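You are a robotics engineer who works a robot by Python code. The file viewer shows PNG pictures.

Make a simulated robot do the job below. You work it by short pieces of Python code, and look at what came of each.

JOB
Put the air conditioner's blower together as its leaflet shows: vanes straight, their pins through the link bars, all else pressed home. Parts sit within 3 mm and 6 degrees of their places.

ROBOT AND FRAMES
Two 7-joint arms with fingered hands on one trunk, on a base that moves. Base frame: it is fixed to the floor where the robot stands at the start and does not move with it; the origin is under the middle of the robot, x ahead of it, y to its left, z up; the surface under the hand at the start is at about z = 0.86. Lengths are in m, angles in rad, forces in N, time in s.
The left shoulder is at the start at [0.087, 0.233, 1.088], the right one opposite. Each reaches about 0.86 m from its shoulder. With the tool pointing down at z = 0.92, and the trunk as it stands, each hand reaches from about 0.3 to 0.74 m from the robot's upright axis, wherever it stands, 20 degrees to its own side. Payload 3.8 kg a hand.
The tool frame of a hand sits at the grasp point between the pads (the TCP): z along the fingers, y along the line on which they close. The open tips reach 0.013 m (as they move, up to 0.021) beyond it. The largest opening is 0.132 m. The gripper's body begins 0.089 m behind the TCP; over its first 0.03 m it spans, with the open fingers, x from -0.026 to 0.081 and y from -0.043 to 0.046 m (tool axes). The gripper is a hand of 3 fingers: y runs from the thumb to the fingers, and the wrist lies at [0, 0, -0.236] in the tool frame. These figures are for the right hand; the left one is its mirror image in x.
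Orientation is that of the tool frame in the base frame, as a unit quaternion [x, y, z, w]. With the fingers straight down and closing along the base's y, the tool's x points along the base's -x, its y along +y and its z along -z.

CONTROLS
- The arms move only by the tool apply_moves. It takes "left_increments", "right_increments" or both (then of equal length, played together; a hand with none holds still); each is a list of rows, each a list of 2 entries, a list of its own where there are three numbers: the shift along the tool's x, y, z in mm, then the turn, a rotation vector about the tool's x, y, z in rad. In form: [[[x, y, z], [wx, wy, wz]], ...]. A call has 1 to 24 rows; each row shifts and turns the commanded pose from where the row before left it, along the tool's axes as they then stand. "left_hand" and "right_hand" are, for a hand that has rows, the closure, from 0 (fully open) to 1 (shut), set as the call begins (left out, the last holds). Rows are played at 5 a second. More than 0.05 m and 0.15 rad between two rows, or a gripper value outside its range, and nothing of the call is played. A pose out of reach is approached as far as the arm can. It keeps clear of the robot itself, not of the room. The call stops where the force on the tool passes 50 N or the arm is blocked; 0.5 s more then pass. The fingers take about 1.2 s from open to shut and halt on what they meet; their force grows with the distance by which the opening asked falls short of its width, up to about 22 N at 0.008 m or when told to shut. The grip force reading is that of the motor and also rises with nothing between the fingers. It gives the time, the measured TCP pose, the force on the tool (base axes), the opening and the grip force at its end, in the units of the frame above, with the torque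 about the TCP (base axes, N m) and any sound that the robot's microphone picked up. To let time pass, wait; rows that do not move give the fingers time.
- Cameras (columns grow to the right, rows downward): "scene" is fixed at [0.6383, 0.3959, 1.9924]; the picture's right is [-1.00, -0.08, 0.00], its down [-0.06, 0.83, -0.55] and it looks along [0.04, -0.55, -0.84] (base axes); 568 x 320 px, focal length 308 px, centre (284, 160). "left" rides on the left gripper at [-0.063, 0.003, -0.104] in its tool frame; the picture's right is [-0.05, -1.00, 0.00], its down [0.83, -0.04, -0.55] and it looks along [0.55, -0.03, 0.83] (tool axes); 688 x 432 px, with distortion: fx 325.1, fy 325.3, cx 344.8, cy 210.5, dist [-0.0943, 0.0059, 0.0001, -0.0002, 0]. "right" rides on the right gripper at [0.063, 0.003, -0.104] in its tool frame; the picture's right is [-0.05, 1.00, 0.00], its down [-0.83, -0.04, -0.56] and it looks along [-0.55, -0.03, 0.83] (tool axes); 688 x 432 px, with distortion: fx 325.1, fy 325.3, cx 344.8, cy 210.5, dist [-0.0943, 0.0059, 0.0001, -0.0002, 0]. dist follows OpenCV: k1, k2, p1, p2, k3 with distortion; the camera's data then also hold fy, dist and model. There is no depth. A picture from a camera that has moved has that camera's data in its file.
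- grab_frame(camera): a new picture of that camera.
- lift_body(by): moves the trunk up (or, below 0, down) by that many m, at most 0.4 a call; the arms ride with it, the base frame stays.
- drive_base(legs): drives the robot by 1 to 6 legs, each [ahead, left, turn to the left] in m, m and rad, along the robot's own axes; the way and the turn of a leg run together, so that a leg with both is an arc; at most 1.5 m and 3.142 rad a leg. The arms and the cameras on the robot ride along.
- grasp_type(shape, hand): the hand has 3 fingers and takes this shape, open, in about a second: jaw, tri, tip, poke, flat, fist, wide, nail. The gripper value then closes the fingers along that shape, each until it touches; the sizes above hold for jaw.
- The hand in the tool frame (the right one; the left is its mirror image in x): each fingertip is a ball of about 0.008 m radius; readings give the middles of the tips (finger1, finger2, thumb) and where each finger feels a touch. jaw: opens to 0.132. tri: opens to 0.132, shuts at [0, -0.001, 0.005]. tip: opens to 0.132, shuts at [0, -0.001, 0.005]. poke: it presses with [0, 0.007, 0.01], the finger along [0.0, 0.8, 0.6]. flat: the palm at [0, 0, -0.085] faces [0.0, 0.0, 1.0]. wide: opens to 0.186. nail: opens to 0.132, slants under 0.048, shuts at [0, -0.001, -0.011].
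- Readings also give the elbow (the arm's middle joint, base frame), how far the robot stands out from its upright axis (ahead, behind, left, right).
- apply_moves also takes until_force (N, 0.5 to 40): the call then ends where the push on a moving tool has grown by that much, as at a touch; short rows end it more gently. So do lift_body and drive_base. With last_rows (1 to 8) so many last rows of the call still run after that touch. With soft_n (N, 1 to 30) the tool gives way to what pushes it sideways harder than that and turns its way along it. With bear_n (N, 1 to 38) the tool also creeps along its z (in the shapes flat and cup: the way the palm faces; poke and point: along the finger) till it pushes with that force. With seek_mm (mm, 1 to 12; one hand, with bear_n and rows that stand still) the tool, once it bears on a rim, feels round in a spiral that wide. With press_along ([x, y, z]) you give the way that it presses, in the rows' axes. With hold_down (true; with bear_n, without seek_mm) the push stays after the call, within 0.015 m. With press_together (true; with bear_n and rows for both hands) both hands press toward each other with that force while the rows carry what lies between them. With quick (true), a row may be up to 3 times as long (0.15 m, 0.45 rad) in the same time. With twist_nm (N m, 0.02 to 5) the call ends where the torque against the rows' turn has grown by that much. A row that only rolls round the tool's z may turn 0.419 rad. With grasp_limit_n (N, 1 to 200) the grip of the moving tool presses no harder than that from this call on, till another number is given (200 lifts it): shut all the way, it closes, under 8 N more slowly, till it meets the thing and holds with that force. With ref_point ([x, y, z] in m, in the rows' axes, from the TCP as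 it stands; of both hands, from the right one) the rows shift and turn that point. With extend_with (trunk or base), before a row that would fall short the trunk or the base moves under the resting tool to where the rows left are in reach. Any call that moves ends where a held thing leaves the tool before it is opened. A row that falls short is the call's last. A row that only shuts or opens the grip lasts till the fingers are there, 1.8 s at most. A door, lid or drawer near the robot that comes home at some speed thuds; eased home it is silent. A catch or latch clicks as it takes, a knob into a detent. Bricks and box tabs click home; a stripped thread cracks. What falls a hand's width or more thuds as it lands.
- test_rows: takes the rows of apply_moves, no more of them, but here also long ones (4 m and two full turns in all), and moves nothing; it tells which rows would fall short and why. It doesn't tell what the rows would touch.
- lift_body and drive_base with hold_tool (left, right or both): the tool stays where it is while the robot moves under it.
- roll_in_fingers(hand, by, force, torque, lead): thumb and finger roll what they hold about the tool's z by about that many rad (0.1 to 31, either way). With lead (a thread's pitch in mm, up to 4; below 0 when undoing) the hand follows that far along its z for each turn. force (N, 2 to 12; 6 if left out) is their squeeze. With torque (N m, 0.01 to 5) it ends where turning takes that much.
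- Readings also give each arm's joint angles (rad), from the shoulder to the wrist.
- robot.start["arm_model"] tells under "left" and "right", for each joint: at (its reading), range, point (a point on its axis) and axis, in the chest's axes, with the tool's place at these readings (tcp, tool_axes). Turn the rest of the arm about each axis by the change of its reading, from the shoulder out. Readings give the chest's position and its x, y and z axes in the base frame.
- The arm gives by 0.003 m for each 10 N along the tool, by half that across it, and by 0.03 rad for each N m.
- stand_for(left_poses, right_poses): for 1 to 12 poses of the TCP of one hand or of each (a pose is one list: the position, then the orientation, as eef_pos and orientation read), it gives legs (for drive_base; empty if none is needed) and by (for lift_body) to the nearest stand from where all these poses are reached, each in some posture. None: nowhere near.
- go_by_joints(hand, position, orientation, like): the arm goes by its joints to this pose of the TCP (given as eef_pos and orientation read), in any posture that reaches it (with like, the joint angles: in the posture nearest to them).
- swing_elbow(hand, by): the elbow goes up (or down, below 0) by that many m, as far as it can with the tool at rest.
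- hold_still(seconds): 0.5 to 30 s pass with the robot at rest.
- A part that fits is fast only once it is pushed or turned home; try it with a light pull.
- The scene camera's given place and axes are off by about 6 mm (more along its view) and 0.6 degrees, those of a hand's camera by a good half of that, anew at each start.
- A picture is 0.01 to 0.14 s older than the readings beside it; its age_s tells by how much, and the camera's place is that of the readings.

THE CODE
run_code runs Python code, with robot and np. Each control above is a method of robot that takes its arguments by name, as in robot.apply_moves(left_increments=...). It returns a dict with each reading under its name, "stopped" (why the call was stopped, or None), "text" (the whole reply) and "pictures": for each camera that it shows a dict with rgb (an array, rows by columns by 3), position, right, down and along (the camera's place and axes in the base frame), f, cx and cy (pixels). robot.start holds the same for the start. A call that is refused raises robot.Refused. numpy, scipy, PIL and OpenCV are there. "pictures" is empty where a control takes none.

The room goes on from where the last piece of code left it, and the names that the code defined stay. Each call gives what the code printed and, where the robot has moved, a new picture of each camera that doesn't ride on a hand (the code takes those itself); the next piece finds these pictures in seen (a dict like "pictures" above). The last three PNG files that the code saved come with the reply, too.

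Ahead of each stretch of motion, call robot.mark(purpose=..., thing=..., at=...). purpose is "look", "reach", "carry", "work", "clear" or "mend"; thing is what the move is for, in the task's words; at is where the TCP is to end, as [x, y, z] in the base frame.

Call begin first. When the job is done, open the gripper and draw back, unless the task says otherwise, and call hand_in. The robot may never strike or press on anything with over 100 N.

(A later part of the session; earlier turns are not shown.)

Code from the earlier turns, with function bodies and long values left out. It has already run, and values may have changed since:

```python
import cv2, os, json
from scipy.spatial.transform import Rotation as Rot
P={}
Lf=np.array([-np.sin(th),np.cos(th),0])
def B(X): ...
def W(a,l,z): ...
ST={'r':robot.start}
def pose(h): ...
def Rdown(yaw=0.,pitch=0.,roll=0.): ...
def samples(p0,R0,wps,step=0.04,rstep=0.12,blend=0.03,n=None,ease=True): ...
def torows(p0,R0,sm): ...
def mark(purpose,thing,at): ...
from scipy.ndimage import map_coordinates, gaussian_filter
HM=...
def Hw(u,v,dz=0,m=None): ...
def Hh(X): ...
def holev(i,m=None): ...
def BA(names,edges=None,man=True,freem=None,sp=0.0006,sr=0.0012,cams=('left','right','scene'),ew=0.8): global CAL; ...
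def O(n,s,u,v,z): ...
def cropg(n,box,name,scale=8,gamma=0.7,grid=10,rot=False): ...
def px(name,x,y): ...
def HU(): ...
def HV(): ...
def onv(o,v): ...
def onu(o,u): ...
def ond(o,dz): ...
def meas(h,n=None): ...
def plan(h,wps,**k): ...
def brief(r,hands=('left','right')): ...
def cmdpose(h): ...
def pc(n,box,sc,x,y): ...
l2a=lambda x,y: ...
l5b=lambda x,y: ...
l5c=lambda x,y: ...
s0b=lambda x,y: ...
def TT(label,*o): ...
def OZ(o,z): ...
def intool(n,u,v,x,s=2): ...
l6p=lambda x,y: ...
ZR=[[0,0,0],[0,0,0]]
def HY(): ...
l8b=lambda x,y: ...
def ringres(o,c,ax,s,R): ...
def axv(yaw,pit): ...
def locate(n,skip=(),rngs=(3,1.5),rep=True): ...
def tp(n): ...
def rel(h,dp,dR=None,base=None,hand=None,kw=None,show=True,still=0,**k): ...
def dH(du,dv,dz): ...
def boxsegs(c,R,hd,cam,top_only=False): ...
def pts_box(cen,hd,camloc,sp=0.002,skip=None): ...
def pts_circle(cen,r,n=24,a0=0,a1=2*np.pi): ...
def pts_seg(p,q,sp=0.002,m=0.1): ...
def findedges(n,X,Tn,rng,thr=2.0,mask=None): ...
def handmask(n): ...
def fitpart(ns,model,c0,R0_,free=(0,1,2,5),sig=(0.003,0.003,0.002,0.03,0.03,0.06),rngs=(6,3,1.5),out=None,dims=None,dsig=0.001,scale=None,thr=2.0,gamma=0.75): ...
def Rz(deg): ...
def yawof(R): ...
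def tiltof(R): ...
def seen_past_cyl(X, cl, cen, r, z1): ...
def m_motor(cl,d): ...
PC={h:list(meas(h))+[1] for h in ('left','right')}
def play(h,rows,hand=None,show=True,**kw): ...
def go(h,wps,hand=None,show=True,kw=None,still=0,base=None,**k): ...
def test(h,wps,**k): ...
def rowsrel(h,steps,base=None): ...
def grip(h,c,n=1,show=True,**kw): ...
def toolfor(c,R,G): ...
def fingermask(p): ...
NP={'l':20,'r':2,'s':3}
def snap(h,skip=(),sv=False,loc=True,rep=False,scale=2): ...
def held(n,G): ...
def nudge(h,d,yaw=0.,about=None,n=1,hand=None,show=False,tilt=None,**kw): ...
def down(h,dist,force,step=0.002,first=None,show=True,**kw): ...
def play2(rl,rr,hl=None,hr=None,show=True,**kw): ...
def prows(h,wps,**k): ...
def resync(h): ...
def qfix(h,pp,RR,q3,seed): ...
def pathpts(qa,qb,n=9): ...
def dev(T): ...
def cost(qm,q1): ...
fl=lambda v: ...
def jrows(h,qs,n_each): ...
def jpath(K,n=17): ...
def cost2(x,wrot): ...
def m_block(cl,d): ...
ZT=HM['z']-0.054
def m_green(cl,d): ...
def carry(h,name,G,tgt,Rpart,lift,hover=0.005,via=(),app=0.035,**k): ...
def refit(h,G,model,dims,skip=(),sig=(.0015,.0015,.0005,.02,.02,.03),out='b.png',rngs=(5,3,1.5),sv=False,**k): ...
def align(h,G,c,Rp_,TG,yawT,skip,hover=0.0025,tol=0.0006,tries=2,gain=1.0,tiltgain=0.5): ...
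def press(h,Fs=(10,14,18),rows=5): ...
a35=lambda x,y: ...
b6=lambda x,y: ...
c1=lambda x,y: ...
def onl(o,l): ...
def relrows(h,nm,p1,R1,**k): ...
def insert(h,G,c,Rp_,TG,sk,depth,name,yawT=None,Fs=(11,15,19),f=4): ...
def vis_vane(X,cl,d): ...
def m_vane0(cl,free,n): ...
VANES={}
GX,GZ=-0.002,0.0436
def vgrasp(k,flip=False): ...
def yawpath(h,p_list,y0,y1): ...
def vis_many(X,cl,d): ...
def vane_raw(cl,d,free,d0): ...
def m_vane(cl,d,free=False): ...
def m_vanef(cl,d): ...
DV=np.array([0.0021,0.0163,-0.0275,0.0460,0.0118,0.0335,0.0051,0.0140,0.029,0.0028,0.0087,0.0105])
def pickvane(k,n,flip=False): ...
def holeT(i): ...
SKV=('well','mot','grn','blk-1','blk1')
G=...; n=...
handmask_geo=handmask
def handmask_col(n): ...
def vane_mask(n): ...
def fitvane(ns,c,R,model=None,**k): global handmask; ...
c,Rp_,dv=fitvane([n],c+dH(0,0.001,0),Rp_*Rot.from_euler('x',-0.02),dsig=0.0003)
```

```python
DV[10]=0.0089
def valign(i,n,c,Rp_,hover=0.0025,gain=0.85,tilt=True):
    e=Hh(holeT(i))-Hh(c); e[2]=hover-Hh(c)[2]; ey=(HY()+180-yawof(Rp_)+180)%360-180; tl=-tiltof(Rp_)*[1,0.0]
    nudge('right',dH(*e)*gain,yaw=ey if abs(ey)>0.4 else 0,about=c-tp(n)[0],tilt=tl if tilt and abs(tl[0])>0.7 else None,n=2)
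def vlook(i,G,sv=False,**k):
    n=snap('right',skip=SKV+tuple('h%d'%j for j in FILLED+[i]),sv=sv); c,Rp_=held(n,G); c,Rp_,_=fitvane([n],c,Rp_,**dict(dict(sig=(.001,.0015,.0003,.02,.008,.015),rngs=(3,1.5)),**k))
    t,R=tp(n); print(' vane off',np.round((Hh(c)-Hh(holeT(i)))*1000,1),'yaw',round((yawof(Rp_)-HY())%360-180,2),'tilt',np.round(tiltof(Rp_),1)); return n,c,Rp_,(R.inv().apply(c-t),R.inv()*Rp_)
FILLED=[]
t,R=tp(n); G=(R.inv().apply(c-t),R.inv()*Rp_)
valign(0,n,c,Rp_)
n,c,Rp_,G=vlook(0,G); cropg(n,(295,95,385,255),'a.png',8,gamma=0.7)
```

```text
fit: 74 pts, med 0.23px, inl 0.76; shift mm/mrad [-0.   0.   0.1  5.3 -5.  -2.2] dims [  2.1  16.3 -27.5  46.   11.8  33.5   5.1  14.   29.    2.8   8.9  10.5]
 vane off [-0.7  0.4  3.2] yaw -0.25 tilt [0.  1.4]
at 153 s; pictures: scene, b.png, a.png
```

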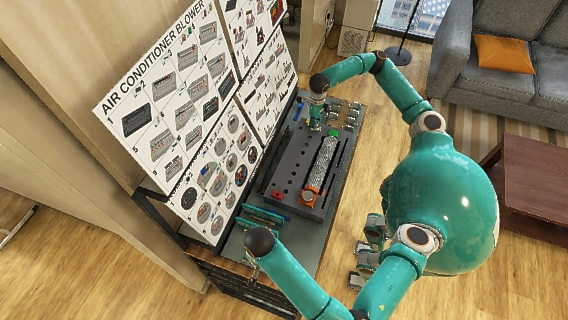

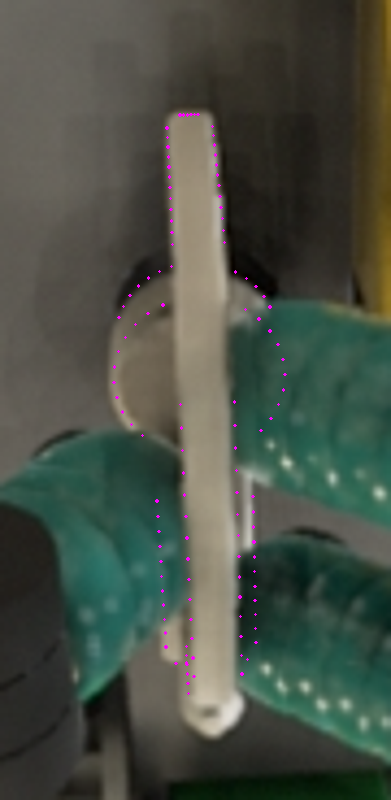

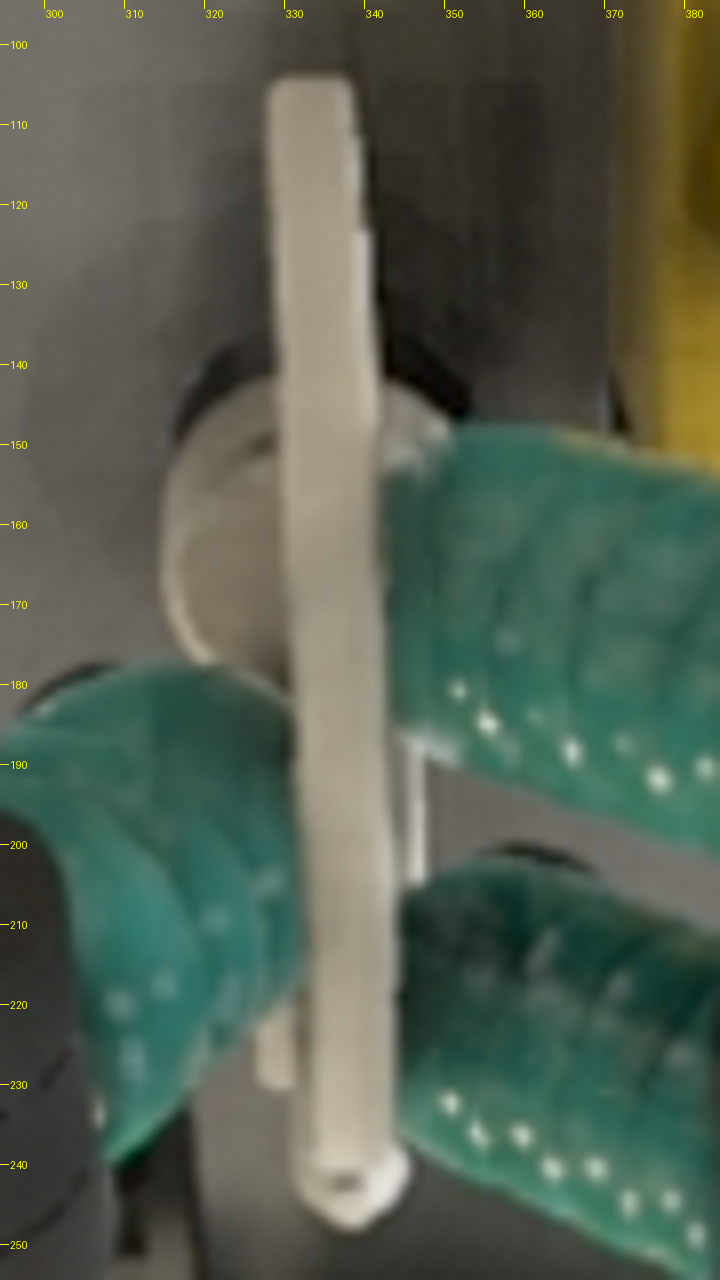

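```python
r=down('right',0.015,3,step=0.0025,first=dH(0.001,-0.0006,0))
n,c,Rp_,G2=vlook(0,G,sv=True,model=m_vane)
```

```text
t=155.1 stopped=None
 right: B=[ 0.6702 -0.2774  0.9568] H=[ 0.049  -0.1588  0.0314] ypr=[179.74   0.26   3.16] F=[-0.6 -0.9  1.8] M=[0.   0.03 0.01] w=0.0016 g=13.5 q=[ 2.06  1.23 -1.25  1.78 -1.35  1.73 -0.52]
   meas-cmd mm [-1.5 -0.  -1.7] deg [-0.07  0.29 -0.02]
 right_touch: [[0.0121, 0.0024, 0.0045], [-0.0111, 0.0014, 0.0048], [0.0005, -0.002, 0.0043]]
fit: 65 pts, med 0.16px, inl 0.88; shift mm/mrad [ 0.2 -0.3  0.1 -6.6 -1.9 -2.4] dims [  2.1  16.3 -27.5  46.   11.8  33.5   5.1  14.   29.    2.8   8.9  10.5]
 vane off [  0.   -0.5 -11.7] yaw -0.41 tilt [0.2 2.1]
at 155 s; pictures: scene, r18.png, b.png
```

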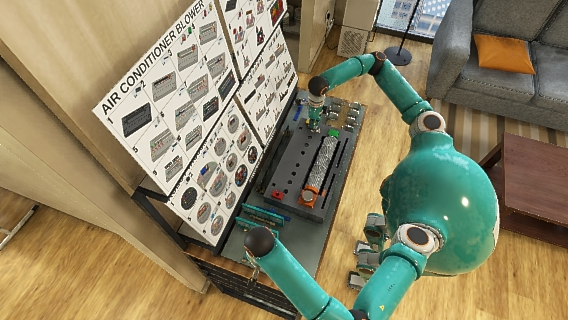

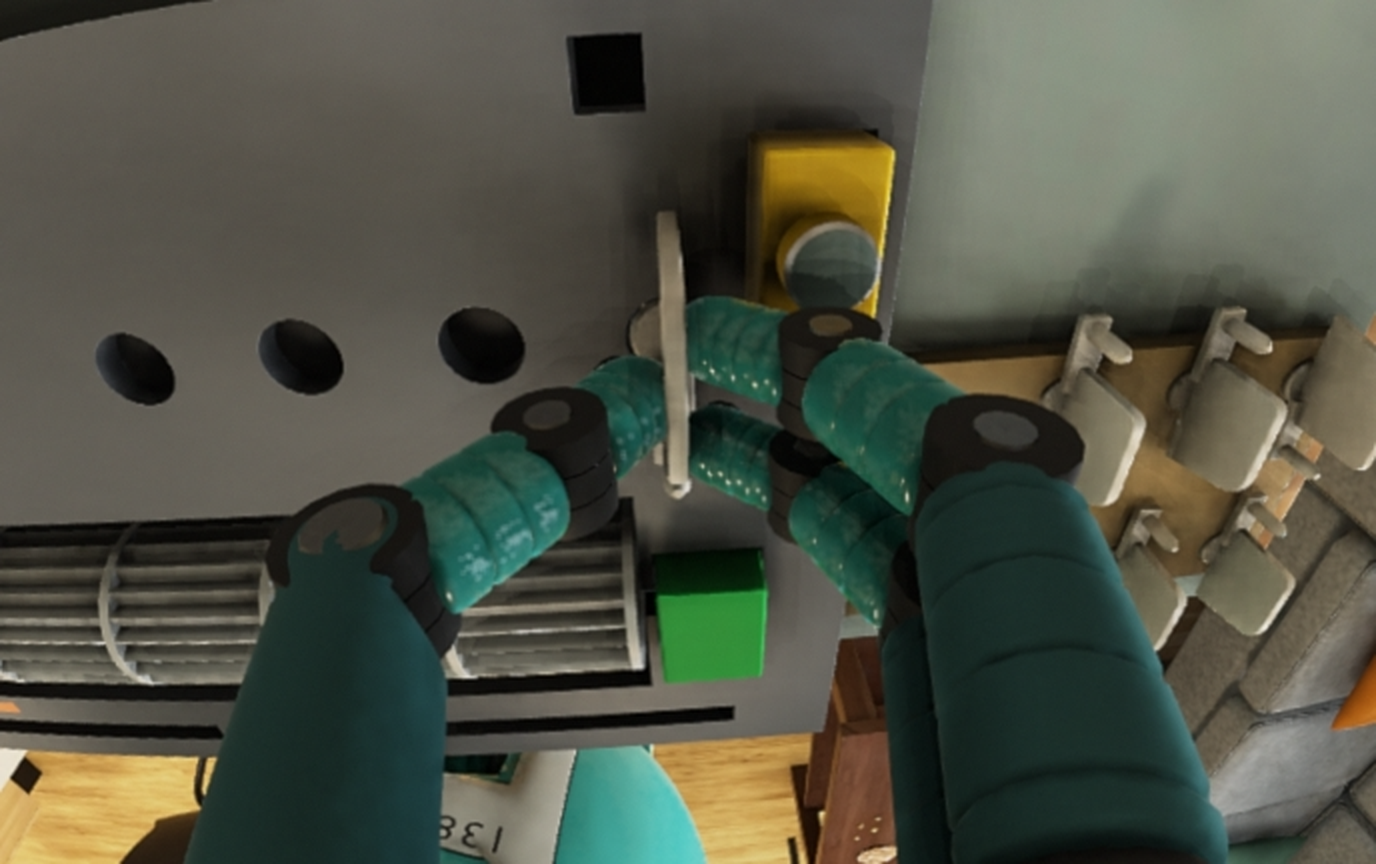

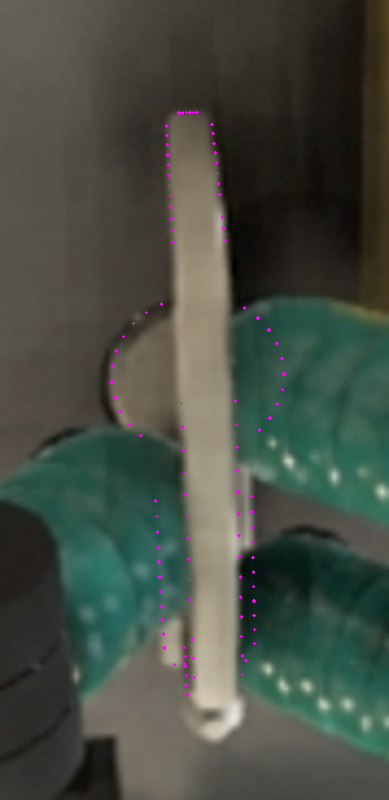

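```python
mark('work','vane',pose('right')[0]-[0,0,0.001])
ok=press('right',(14,),rows=7)
n,c,Rp_,G2=vlook(0,G,model=m_vane)
```

```text
press 14 [-1.5523 -0.0154 14.3   ] [0. 0. 0.] None [ 0.05   -0.1589  0.0313] [[0.0121, 0.0017, 0.0046], [-0.011, 0.0008, 0.0037], [-0.0004, -0.002, 0.003]]
fit: 70 pts, med 0.22px, inl 0.86; shift mm/mrad [ 0.5  0.3 -0.   2.9  0.7 -1.4] dims [  2.1  16.3 -27.5  46.   11.8  33.5   5.1  14.   29.    2.8   8.9  10.5]
 vane off [ -0.1  -0.8 -13.1] yaw -0.37 tilt [-0.2  1.6]
at 157 s; pictures: scene, b.png
```

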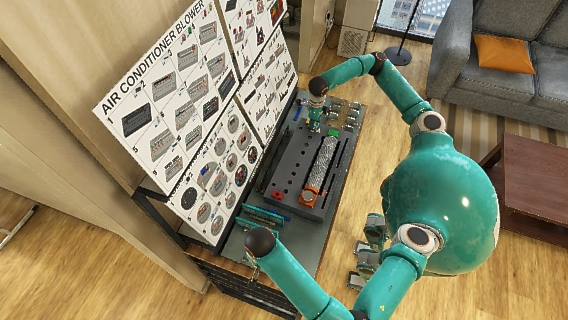

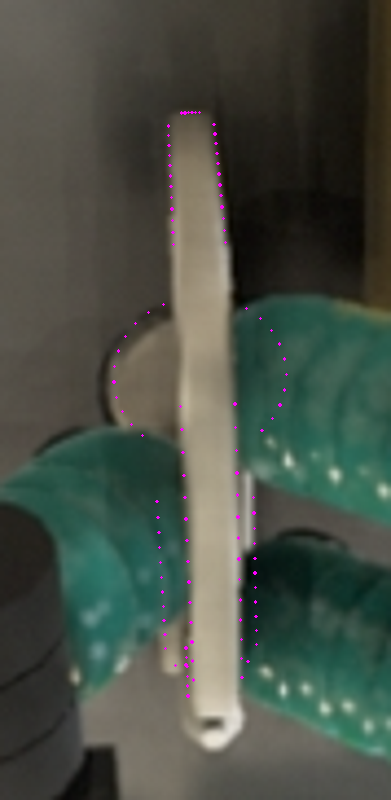

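```python
VROLL=3.2
def vgrasp(k,flip=False):
    c,R=VANES[k]; return c+R.apply([GX,0,GZ]),Rdown(yawof(R)+(180 if flip else 0),0,VROLL)
def unwrap_to(y,ref): return ref+(y-ref+180)%360-180
def toolyaw(R): return (yawof(R)+180)%360
def sweep(h,pts,y0,y1,R1,lead=0.0):
    """waypoints through pts; the heading runs from y0 to y1 between the first and the last but one"""
    p0,R0=PC[h][:2]; out=[(pts[0],R0)]; a,b=pts[0],pts[-2]
    m=max(2,int(abs(y1-y0)/60)+1)
    for s in np.linspace(0,1,m+1)[1:-1]:
        out.append((a+(b-a)*s+[0,0,lead*np.sin(np.pi*s)],Rdown(y0+(y1-y0)*s,0,VROLL)))
    return out+[(b,R1),(pts[-1],R1)]
def runrows(h,rows,hand=None):
    while rows:
        m=len(rows) if len(rows)<=24 else (24 if len(rows)>=30 else 20)
        r=play(h,rows[:m],hand,show=len(rows)<=m); rows=rows[m:]
        if r['stopped'] or 'out of reach' in r['text']: brief(r,(h,)); return None
    return r
def nextvane(k,flip=False,unload=0.0,opn=0.895):
    mark('clear','vane',pose('right')[0]+[0,0,0.03])
    play('right',rowsrel('right',[np.array([0,0,unload])])+[ZR],opn,show=False)
    if unload: resync('right')
    pg,Rg=vgrasp(k,flip); p0,R0=PC['right'][:2]; y0=unwrap_to(toolyaw(R0),90); y1=unwrap_to(toolyaw(Rg),90)
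    wr=sweep('right',[p0+[0,0,0.03],pg+[0,0,0.065],pg+[0,0,0.03]],y0,y1,Rg,lead=0.015)
    if not test('right',wr,n=20): return None
    mark('reach','vane',pg)
    if runrows('right',prows('right',wr,blend=0.012,step=0.035,rstep=0.135)) is None: return None
    n=snap('right',skip=SKV+tuple('h%d'%j for j in FILLED))
    c,R,_=fitvane([n],*VANES[k],model=m_vane,free=(0,1,5),sig=(.001,.0015,.001,.01,.01,.02),rngs=(4,2,1.5),out=None); print(' in rack',B(c),round(yawof(R),1))
    if np.linalg.norm(c-VANES[k][0])<0.003: VANES[k]=(c,VANES[k][1])
    return n
def pickvane(k,n,flip=False,dl=0.0):
    pg,Rg=vgrasp(k,flip)
    r=play('right',relrows('right',n,pg+dl*Lf,Rg,n=4),show=False)
    t,R=meas('right'); e=R.inv().apply(pg-t)*1000; print(' grasp err',np.round(e,1),r['right_ft_force'],r.get('right_touch'))
    if np.linalg.norm(e)>5: return None
    e[np.abs(e)<0.7]=0
    r=play('right',[[fl(e*0.8),[0,0,0]]]+[ZR]*3,1.0,show=False,grasp_limit_n=14); print(' w',r['right_width'],r['right_grip_force'],r.get('right_touch'))
    n=snap('right',loc=False); t,R=tp(n); c,Rv=VANES[k]
    c,Rv,_=fitvane([n],c,Rv,model=m_vane,free=(0,1,3,5),sig=(.001,.0015,.001,.02,.02,.02),out='a.png')
    G=(R.inv().apply(c-t),R.inv()*Rv); print(' G',G[0],'tilt',tiltof(Rv),'yaw',round(yawof(Rv),1))
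    return G if r['right_width']>0.0005 and r.get('right_touch') is not None else None
def carryvane(i,G):
    p0,R0=PC['right'][:2]; pt,Rt=toolfor(holeT(i)+[0,0,0.005],Rz(HY()+180),G); y0=unwrap_to(toolyaw(R0),90); y1=unwrap_to(toolyaw(Rt),90)
    wr=sweep('right',[np.r_[p0[:2],1.008],pt+[0,0,0.045],pt+[0,0,0.02]],y0,y1,Rt,lead=0.012)
    if not test('right',wr+[(pt-[0,0,0.017],Rt)],n=22): return None
    mark('carry','vane',pt-[0,0,0.017]); p0,R0=PC['right'][:2]
    sm=[(p0+[0,0,0.006],R0)]+samples(p0+[0,0,0.006],R0,wr,blend=0.012,step=0.035,rstep=0.135)+[(pt+[0,0,f],Rt) for f in (0.009,0.003,0)]
    return runrows('right',torows(p0,R0,sm))
def seatvane(i,G):
    n,c,Rp_,G=vlook(i,G,sig=(.0015,.003,.0004,.04,.008,.02),rngs=(4,2.5,1.5))
    for tr in range(2):
        e=Hh(holeT(i))-Hh(c); ey=(HY()+180-yawof(Rp_)+180)%360-180
        if np.linalg.norm(e[:2])<0.0011 and abs(ey)<0.9 and abs(tiltof(Rp_)[0])<1.5: break
        valign(i,n,c,Rp_); n,c,Rp_,G=vlook(i,G)
    e=Hh(holeT(i))-Hh(c)
    r=down('right',Hh(c)[2]+0.0125,3,step=0.003,first=dH(e[0]*.9,e[1]*.9,0),show=False); print(' F',B(np.array(r['right_ft_force'])),bool(r['stopped']))
    n,c,Rp_,G2=vlook(i,G,sv=True,model=m_vane)
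    ok=Hh(c)[2]<-0.0095
    if ok: FILLED.append(i)
    return ok,n,c,Rp_,G
FILLED=[0]
n=nextvane('n1',unload=0.007)
if n:
    G=pickvane('n1',n)
    if G is not None and carryvane(1,G): ok,n,c,Rp_,G=seatvane(1,G); print(ok)
```

```text
20 rows: every row is in reach
t=160.0 stopped=None
 right: B=[ 0.5297 -0.409   0.9447] H=[-0.0867 -0.2954  0.0193] ypr=[179.51   0.02   3.13] F=[ 0.3 -0.3  0.3] M=[-0.04 -0.01  0.  ] w=0.014 g=0.1 q=[ 1.88  1.87 -1.15  2.3  -1.24  1.61 -0.66]
   meas-cmd mm [ 0.3  1.2 -0.3] deg [ 0.07  0.02 -0.23]
fit: 106 pts, med 0.20px, inl 0.87; shift mm/mrad [ 0.3  0.6 -2.6] dims [  2.1  16.3 -27.5  46.   11.8  33.5   5.1  14.   29.    2.8   8.9  10.5]
 in rack [ 0.5271 -0.4108  0.8714] 179.6
 grasp err [ 0.4  1.6 -0. ] [-0.1, -0.6, 0.5] None
 w 0.0014 13.7 [[0.0123, 0.0034, 0.0042], [-0.0115, 0.0014, 0.0036], [-0.0003, -0.0008, 0.0042]]
fit: 61 pts, med 0.21px, inl 0.85; shift mm/mrad [  1.    0.3 -13.5 -41.6] dims [  2.1  16.3 -27.5  46.   11.8  33.5   5.1  14.   29.    2.8   8.9  10.5]
 G [-0.0018 -0.0024  0.0446] tilt [ 0.7737 -0.0195] yaw 177.4
22 rows: every row is in reach
t=165.9 stopped=None
 right: B=[ 0.6716 -0.2337  0.9775] H=[ 0.0488 -0.1151  0.0521] ypr=[-179.81    0.13    4.18] F=[-0.4 -0.  -0.3] M=[0.01 0.02 0.01] w=0.0016 g=13.8 q=[ 2.15  1.11 -1.29  1.73 -1.32  1.75 -0.45]
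   meas-cmd mm [-0.8  1.2  2.4] deg [-0.26  0.09  0.11]
 right_touch: [[0.0121, 0.0026, 0.0036], [-0.0107, 0.0012, 0.0044], [-0.0002, -0.0016, 0.0042]]
fit: 68 pts, med 0.29px, inl 0.74; shift mm/mrad [ -0.1  -0.4   0.2 -21.   -4.4 -13.2] dims [  2.1  16.3 -27.5  46.   11.8  33.5   5.1  14.   29.    2.8   8.9  10.5]
 vane off [-1.   1.3  5.4] yaw -0.65 tilt [0.9 0.3]
fit: 67 pts, med 0.26px, inl 0.82; shift mm/mrad [ 0.5  0.1  0.1  1.5 -2.2 -2.7] dims [  2.1  16.3 -27.5  46.   11.8  33.5   5.1  14.   29.    2.8   8.9  10.5]
 vane off [-0.3  1.2  2.2] yaw -0.35 tilt [0.4 0.3]
fit: 65 pts, med 0.15px, inl 0.83; shift mm/mrad [ 0.3  0.   0.   1.2  0.5 -1.6] dims [  2.1  16.3 -27.5  46.   11.8  33.5   5.1  14.   29.    2.8   8.9  10.5]
 vane off [-0.2  0.4  2. ] yaw -0.42 tilt [0.3 0.2]
 F [0.8729 0.9685 1.4   ] False
fit: 56 pts, med 0.19px, inl 0.91; shift mm/mrad [ -0.4  -0.5   0.  -12.6  -2.    8.2] dims [  2.1  16.3 -27.5  46.   11.8  33.5   5.1  14.   29.    2.8   8.9  10.5]
 vane off [ -0.4  -0.6 -11.6] yaw 0.09 tilt [1.1 0.3]
True
at 169 s; pictures: scene, a.png, r25.png, b.png
```

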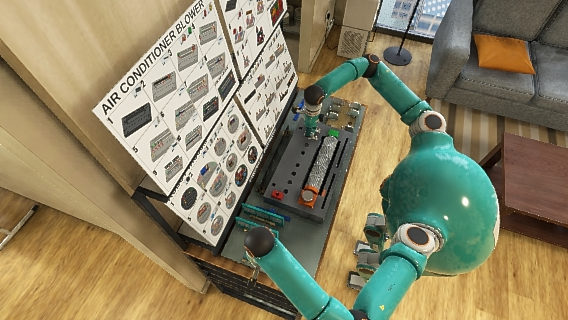

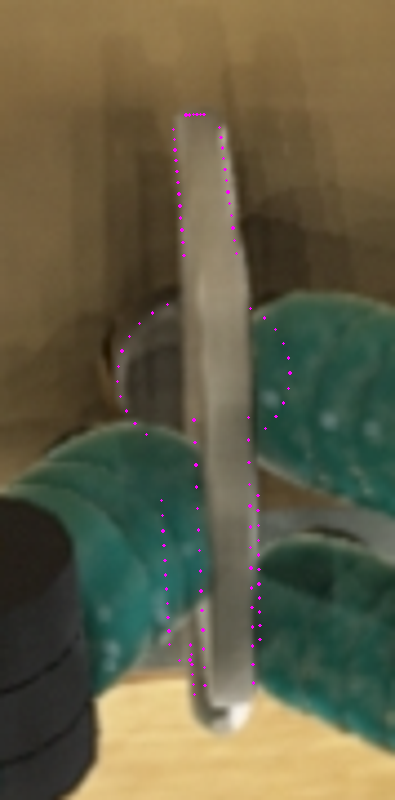

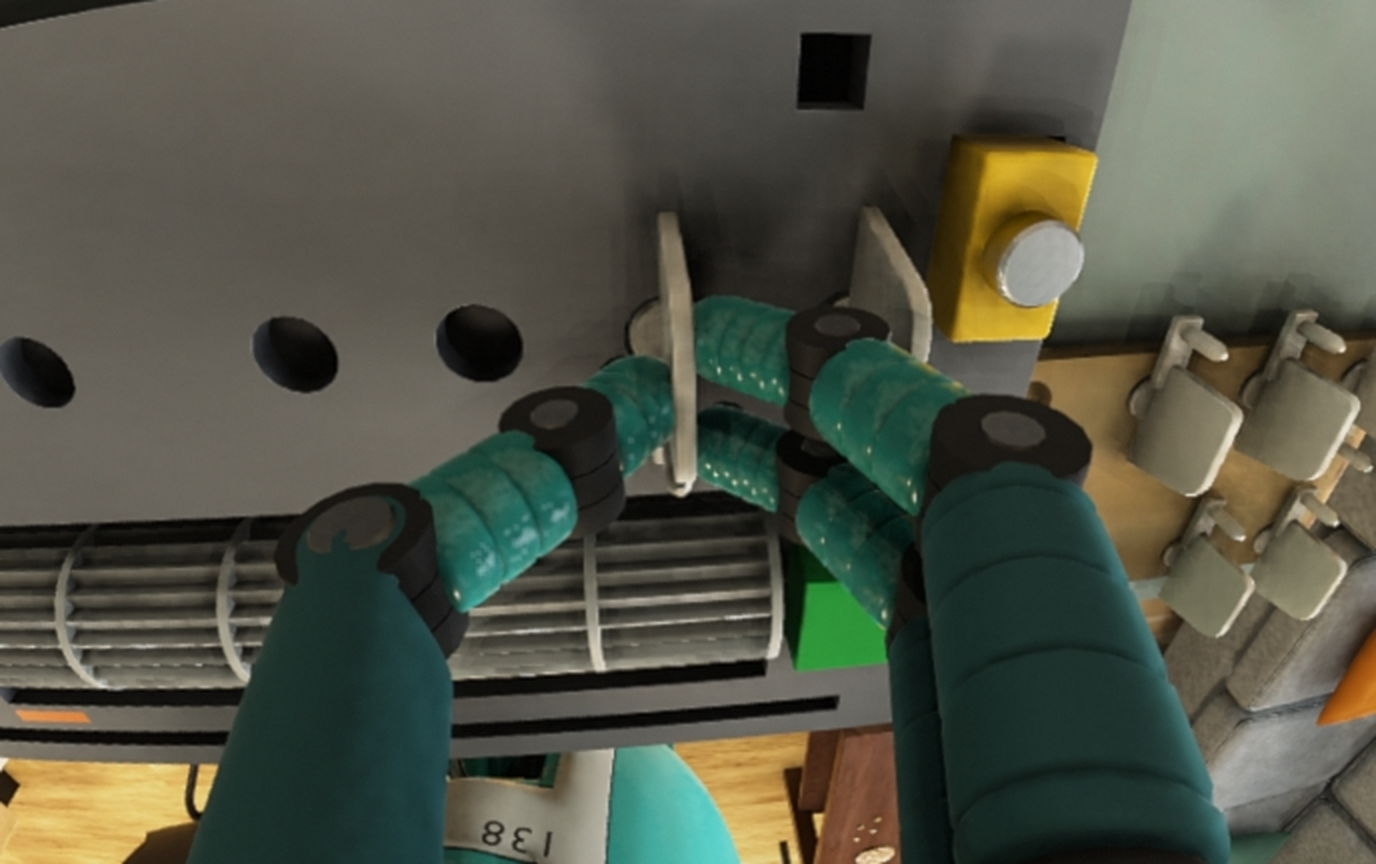

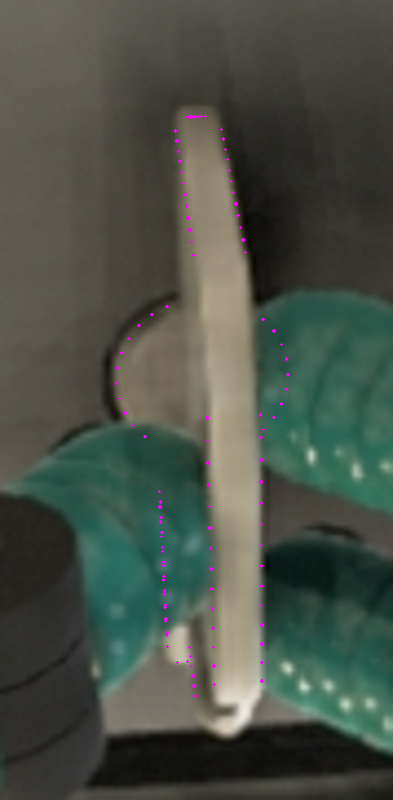

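```python
n=nextvane('f3')
if n:
    G=pickvane('f3',n)
    if G is not None and carryvane(2,G): ok,n,c,Rp_,G=seatvane(2,G); print(ok)
```

```text
20 rows: every row is in reach
t=173.0 stopped=None
 right: B=[ 0.6105 -0.5107  0.9435] H=[-0.0022 -0.3942  0.0181] ypr=[179.63   0.04   3.01] F=[-0.5 -0.2 -0.4] M=[ 0.01 -0.02  0.03] w=0.0143 g=0.0 q=[ 1.87  1.85 -1.26  1.87 -1.33  1.62 -1.08]
   meas-cmd mm [-2.8  0.5 -1.5] deg [0.19 0.04 0.05]
fit: 118 pts, med 0.22px, inl 0.95; shift mm/mrad [-0.3 -0.5 -1.5] dims [  2.1  16.3 -27.5  46.   11.8  33.5   5.1  14.   29.    2.8   8.9  10.5]
 in rack [ 0.6116 -0.5108  0.8714] 179.5
 grasp err [-2.   0.5  0.6] [0.3, -0.1, 0.1] None
 w 0.0001 14.2 [[0.0113, 0.0029, 0.0056], [-0.0124, 0.0021, 0.0047], [-0.0002, -0.0024, 0.0041]]
fit: 59 pts, med 0.23px, inl 0.92; shift mm/mrad [-0.6  1.5  3.3 -7.5] dims [  2.1  16.3 -27.5  46.   11.8  33.5   5.1  14.   29.    2.8   8.9  10.5]
 G [-0.0034 -0.0016  0.0446] tilt [-0.1867  0.0021] yaw 179.2
at 175 s; pictures: scene, a.png
```

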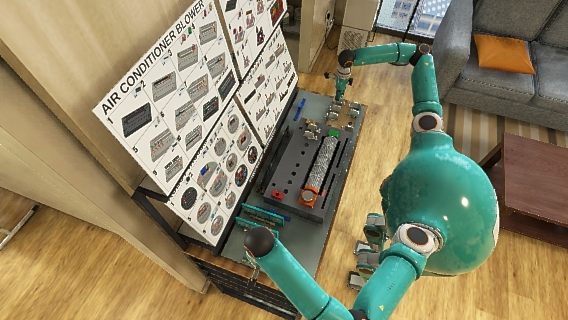

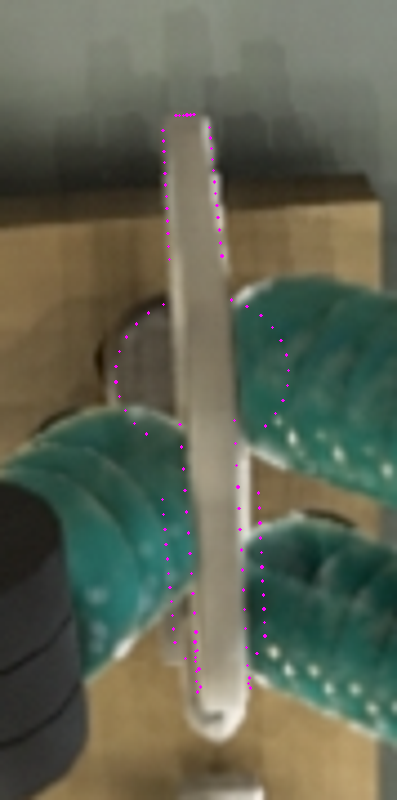

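```python
n='r%d'%(NP['r']-1); t,R=tp(n)
c,Rv,_=fitvane([n],*VANES['f3'],model=m_vane,free=(0,1,3,5),sig=(.001,.0015,.001,.02,.02,.02),out=None); G=(R.inv().apply(c-t),R.inv()*Rv)
def pickvane(k,n,flip=False,dl=0.0):
    pg,Rg=vgrasp(k,flip)
    r=play('right',relrows('right',n,pg+dl*Lf,Rg,n=4),show=False)
    t,R=meas('right'); e=R.inv().apply(pg-t)*1000; print(' grasp err',np.round(e,1),r['right_ft_force'],r.get('right_touch'))
    if np.linalg.norm(e)>5: return None
    e[np.abs(e)<0.7]=0; e[0]*=0.5
    r=play('right',[[fl(e*0.8),[0,0,0]]]+[ZR]*3,1.0,show=False,grasp_limit_n=14); print(' w',r['right_width'],r['right_grip_force'],r.get('right_touch'))
    n=snap('right',loc=False); t,R=tp(n); c,Rv=VANES[k]
    c,Rv,_=fitvane([n],c,Rv,model=m_vane,free=(0,1,3,5),sig=(.001,.0015,.001,.02,.02,.02),out='a.png')
    G=(R.inv().apply(c-t),R.inv()*Rv); print(' G',G[0],'tilt',tiltof(Rv),'yaw',round(yawof(Rv),1))
    tc=r.get('right_touch')
    return G if isinstance(tc,list) and all(isinstance(x,list) for x in tc) else None
if carryvane(2,G): ok,n,c,Rp_,G=seatvane(2,G); print(ok)
```

```text
fit: 59 pts, med 0.23px, inl 0.92; shift mm/mrad [-0.6  1.5  3.3 -7.5] dims [  2.1  16.3 -27.5  46.   11.8  33.5   5.1  14.   29.    2.8   8.9  10.5]
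22 rows: every row is in reach
t=179.3 stopped=None
 right: B=[ 0.6784 -0.1928  0.9739] H=[ 0.0542 -0.074   0.0485] ypr=[178.71  -0.16   2.64] F=[0.2 0.1 0.1] M=[-0.02 -0.01  0.  ] w=0.0001 g=14.0 q=[ 2.16  1.01 -1.28  1.67 -1.33  1.73 -0.38]
   meas-cmd mm [ 2.9  0.4 -1.1] deg [ 0.13 -0.13  0.28]
 right_touch: [[0.012, 0.003, 0.004], [-0.0111, 0.0026, 0.0051], [-0.0001, -0.003, 0.0034]]
fit: 76 pts, med 0.33px, inl 0.72; shift mm/mrad [ -0.3  -1.4   0.2 -39.9  -3.3 -16. ] dims [  2.1  16.3 -27.5  46.   11.8  33.5   5.1  14.   29.    2.8   8.9  10.5]
 vane off [2.3 1.6 3.7] yaw -0.68 tilt [ 2.3 -0. ]
fit: 74 pts, med 0.35px, inl 0.72; shift mm/mrad [ 0.  -0.1  0.1 -1.1 -3.4 -1.1] dims [  2.1  16.3 -27.5  46.   11.8  33.5   5.1  14.   29.    2.8   8.9  10.5]
 vane off [-0.6 -0.8  4.4] yaw -0.21 tilt [-0.1  0.1]
 F [0.4551 0.23   1.4   ] True
fit: 66 pts, med 0.19px, inl 0.83; shift mm/mrad [ 0.2 -0.4  0.  -8.5 -0.5 -2.8] dims [  2.1  16.3 -27.5  46.   11.8  33.5   5.1  14.   29.    2.8   8.9  10.5]
 vane off [ -0.2   0.3 -11.6] yaw -0.38 tilt [0.4 0.1]
True
at 182 s; pictures: scene, r30.png, b.png
```

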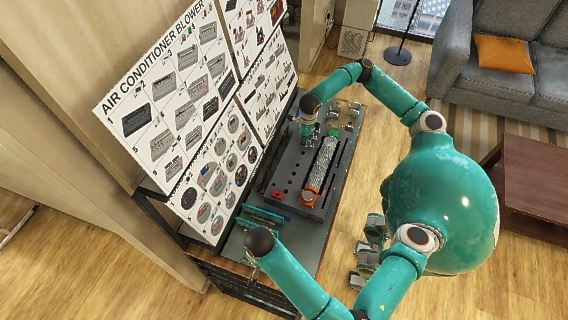

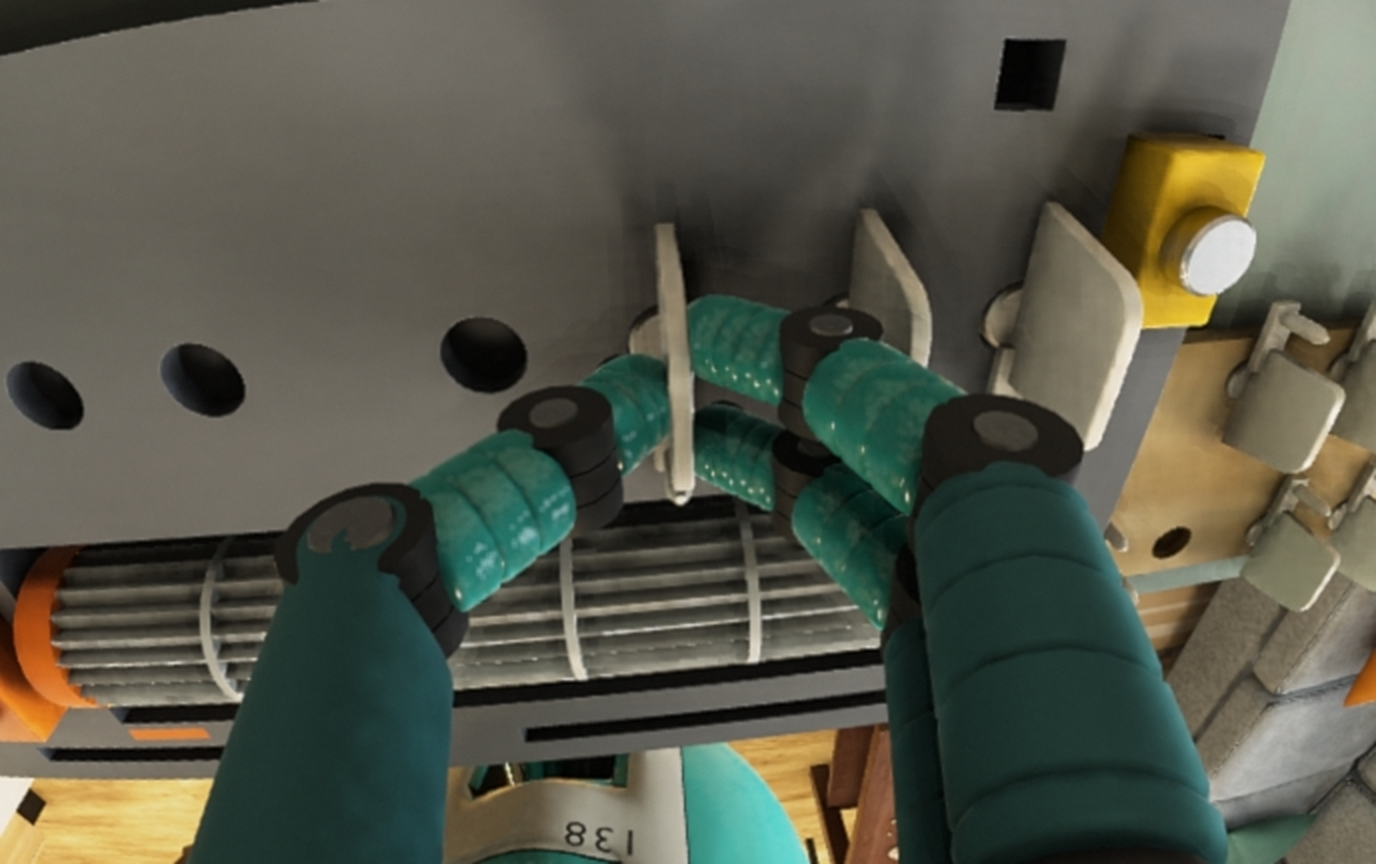

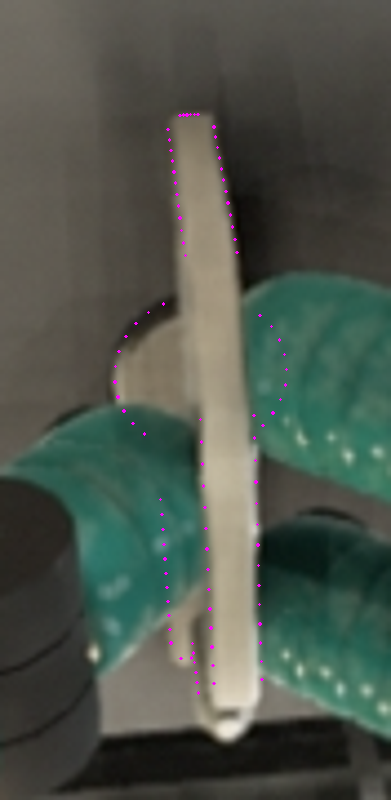

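```python
n=nextvane('n0',flip=True)
if n:
    G=pickvane('n0',n,flip=True,dl=-0.0015)
    if G is not None and carryvane(3,G):
        n,c,Rp_,G=vlook(3,G,sv=True,sig=(.0015,.003,.0004,.04,.008,.02),rngs=(4,2.5,1.5))
```

```text
20 rows: every row is in reach
t=186.1 stopped=None
 right: B=[ 0.5254 -0.3605  0.9424] H=[-0.0927 -0.2471  0.017 ] ypr=[179.04   0.22   3.28] F=[ 1.1  0.1 -0.8] M=[-0.01  0.02 -0.03] w=0.014 g=0.1 q=[ 1.94  1.74 -1.16  2.36 -1.23  1.63 -0.45]
   meas-cmd mm [ 0.4 -0.3 -2.6] deg [-0.07  0.22 -0.38]
fit: 117 pts, med 0.22px, inl 0.87; shift mm/mrad [-0.3 -0.3  4.9] dims [  2.1  16.3 -27.5  46.   11.8  33.5   5.1  14.   29.    2.8   8.9  10.5]
 in rack [ 0.5266 -0.3605  0.8714] -0.3
 grasp err [-0.6 -2.3  1.9] [-1.0, 0.0, 0.7] None
 w 0.002 13.7 [[0.0125, 0.0026, 0.0047], [-0.0106, 0.0027, 0.0043], [0.0002, -0.0016, 0.0038]]
fit: 86 pts, med 0.36px, inl 0.83; shift mm/mrad [-0.1 -0.1 20.7 -1.5] dims [  2.1  16.3 -27.5  46.   11.8  33.5   5.1  14.   29.    2.8   8.9  10.5]
 G [ 0.0015 -0.0031  0.0442] tilt [ 1.1851 -0.013 ] yaw -0.7
22 rows: every row is in reach
t=196.1 stopped=None
 right: B=[ 0.6757 -0.1517  0.974 ] H=[ 0.05   -0.033   0.0486] ypr=[-1.67  0.35  4.57] F=[-0.3 -0.3  0.1] M=[0.02 0.01 0.03] w=0.002 g=13.8 q=[ 2.36  1.01 -1.57  1.68 -1.15  1.44  2.74]
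   meas-cmd mm [ 1.3  0.3 -1.2] deg [ 0.03 -0.12  0.06]
 right_touch: [[0.0118, 0.0024, 0.0042], [-0.0118, 0.0026, 0.0041], [-0.0004, -0.0018, 0.0045]]
fit: 111 pts, med 0.29px, inl 0.85; shift mm/mrad [ 0.3  0.6  0.3  3.9  2.2 -6.5] dims [  2.1  16.3 -27.5  46.   11.8  33.5   5.1  14.   29.    2.8   8.9  10.5]
 vane off [-0.7 -0.9  3.5] yaw -0.32 tilt [-0.2 -0.3]
at 196 s; pictures: scene, a.png, r33.png, b.png
```

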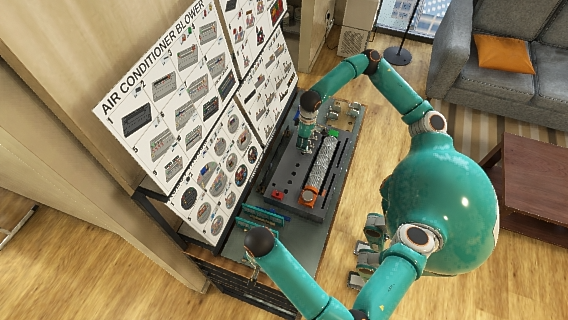

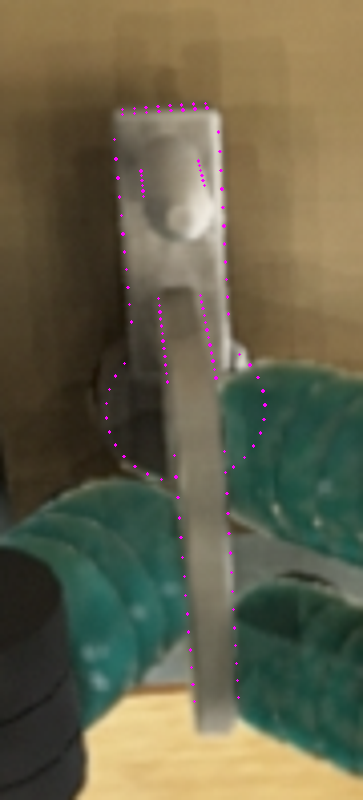

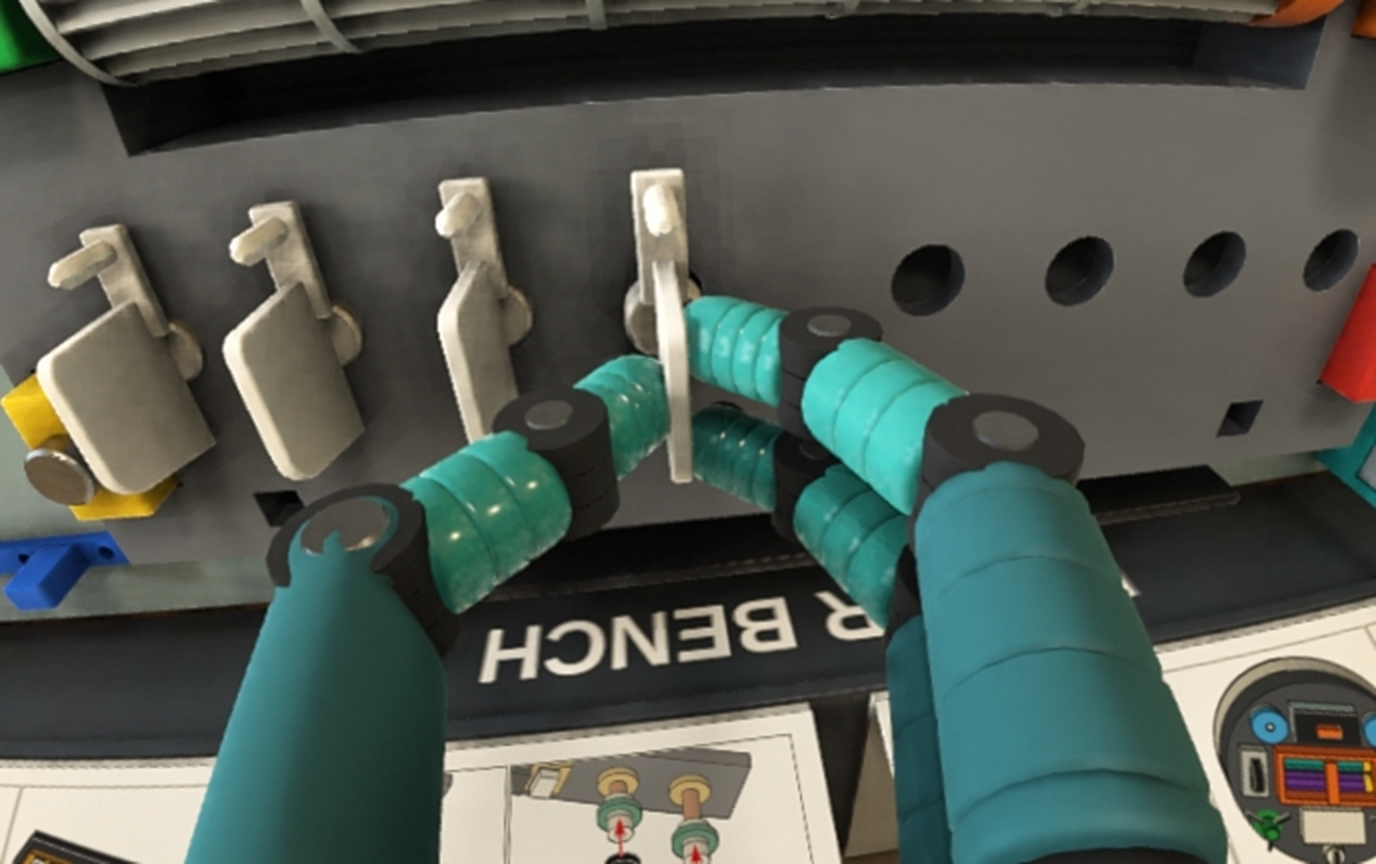

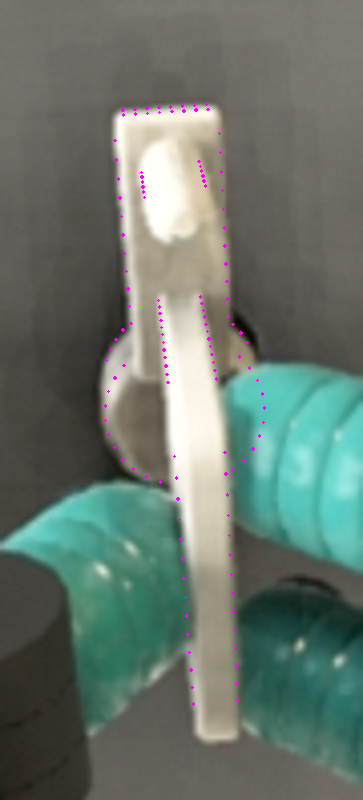

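```python
e=Hh(holeT(3))-Hh(c)
r=down('right',Hh(c)[2]+0.0125,3,step=0.003,first=dH(e[0]*.9,e[1]*1.1,0),show=False); print(' F',B(np.array(r['right_ft_force'])),bool(r['stopped']))
n,c,Rp_,G2=vlook(3,G,sv=True,model=m_vane)
if Hh(c)[2]<-0.0095: FILLED.append(3)
ZV=-0.0112
def checkvanes(ns,idx,out='c.png'):
    res={}
    for i in idx:
        c,R,_=fitvane(ns,holeT(i)+[0,0,ZV],Rz(HY()+180),model=m_vane,free=(0,1,2,5),sig=(.0005,.0005,.001,.01,.01,.05),rngs=(4,2,1.5),out=out if i==idx[0] else None)
        pin=Hh(c+R.apply([DV[8],0,0.014])); res[i]=pin; print('  vane',i,'off',np.round((Hh(c)-Hh(holeT(i)))*1000,1),'yaw',round((yawof(R)-HY())%360-180,1),'pin',pin,'dv mm',round((pin[1]-holev(i))*1000,1))
    return res
PINS=checkvanes(['r33',n],[1,0,2])
```

```text
F [-0.9636 -0.2672 -0.5   ] False
fit: 98 pts, med 0.22px, inl 0.93; shift mm/mrad [ -0.2  -0.2   0.1  -4.8  -0.6 -14.1] dims [  2.1  16.3 -27.5  46.   11.8  33.5   5.1  14.   29.    2.8   8.9  10.5]
 vane off [  1.2   0.4 -12.2] yaw -1.16 tilt [ 0.  -0.3]
fit: 267 pts, med 0.26px, inl 0.86; shift mm/mrad [-1.4  0.9  0.4 -1.5] dims [  2.1  16.3 -27.5  46.   11.8  33.5   5.1  14.   29.    2.8   8.9  10.5]
  vane 1 off [  1.4  -0.9 -10.8] yaw -0.1 pin [ 0.0204 -0.118   0.0032] dv mm -0.9
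fit: 218 pts, med 0.24px, inl 0.88; shift mm/mrad [-1.2  0.8  0.9 -4.8] dims [  2.1  16.3 -27.5  46.   11.8  33.5   5.1  14.   29.    2.8   8.9  10.5]
  vane 0 off [  1.2  -0.8 -10.3] yaw -0.3 pin [ 0.0201 -0.1599  0.0037] dv mm -0.7
fit: 235 pts, med 0.37px, inl 0.81; shift mm/mrad [-0.8  0.3 -0.1 -5. ] dims [  2.1  16.3 -27.5  46.   11.8  33.5   5.1  14.   29.    2.8   8.9  10.5]
  vane 2 off [  0.8  -0.3 -11.3] yaw -0.3 pin [ 0.0197 -0.0752  0.0027] dv mm -0.1
at 198 s; pictures: scene, r34.png, b.png, c.png
```

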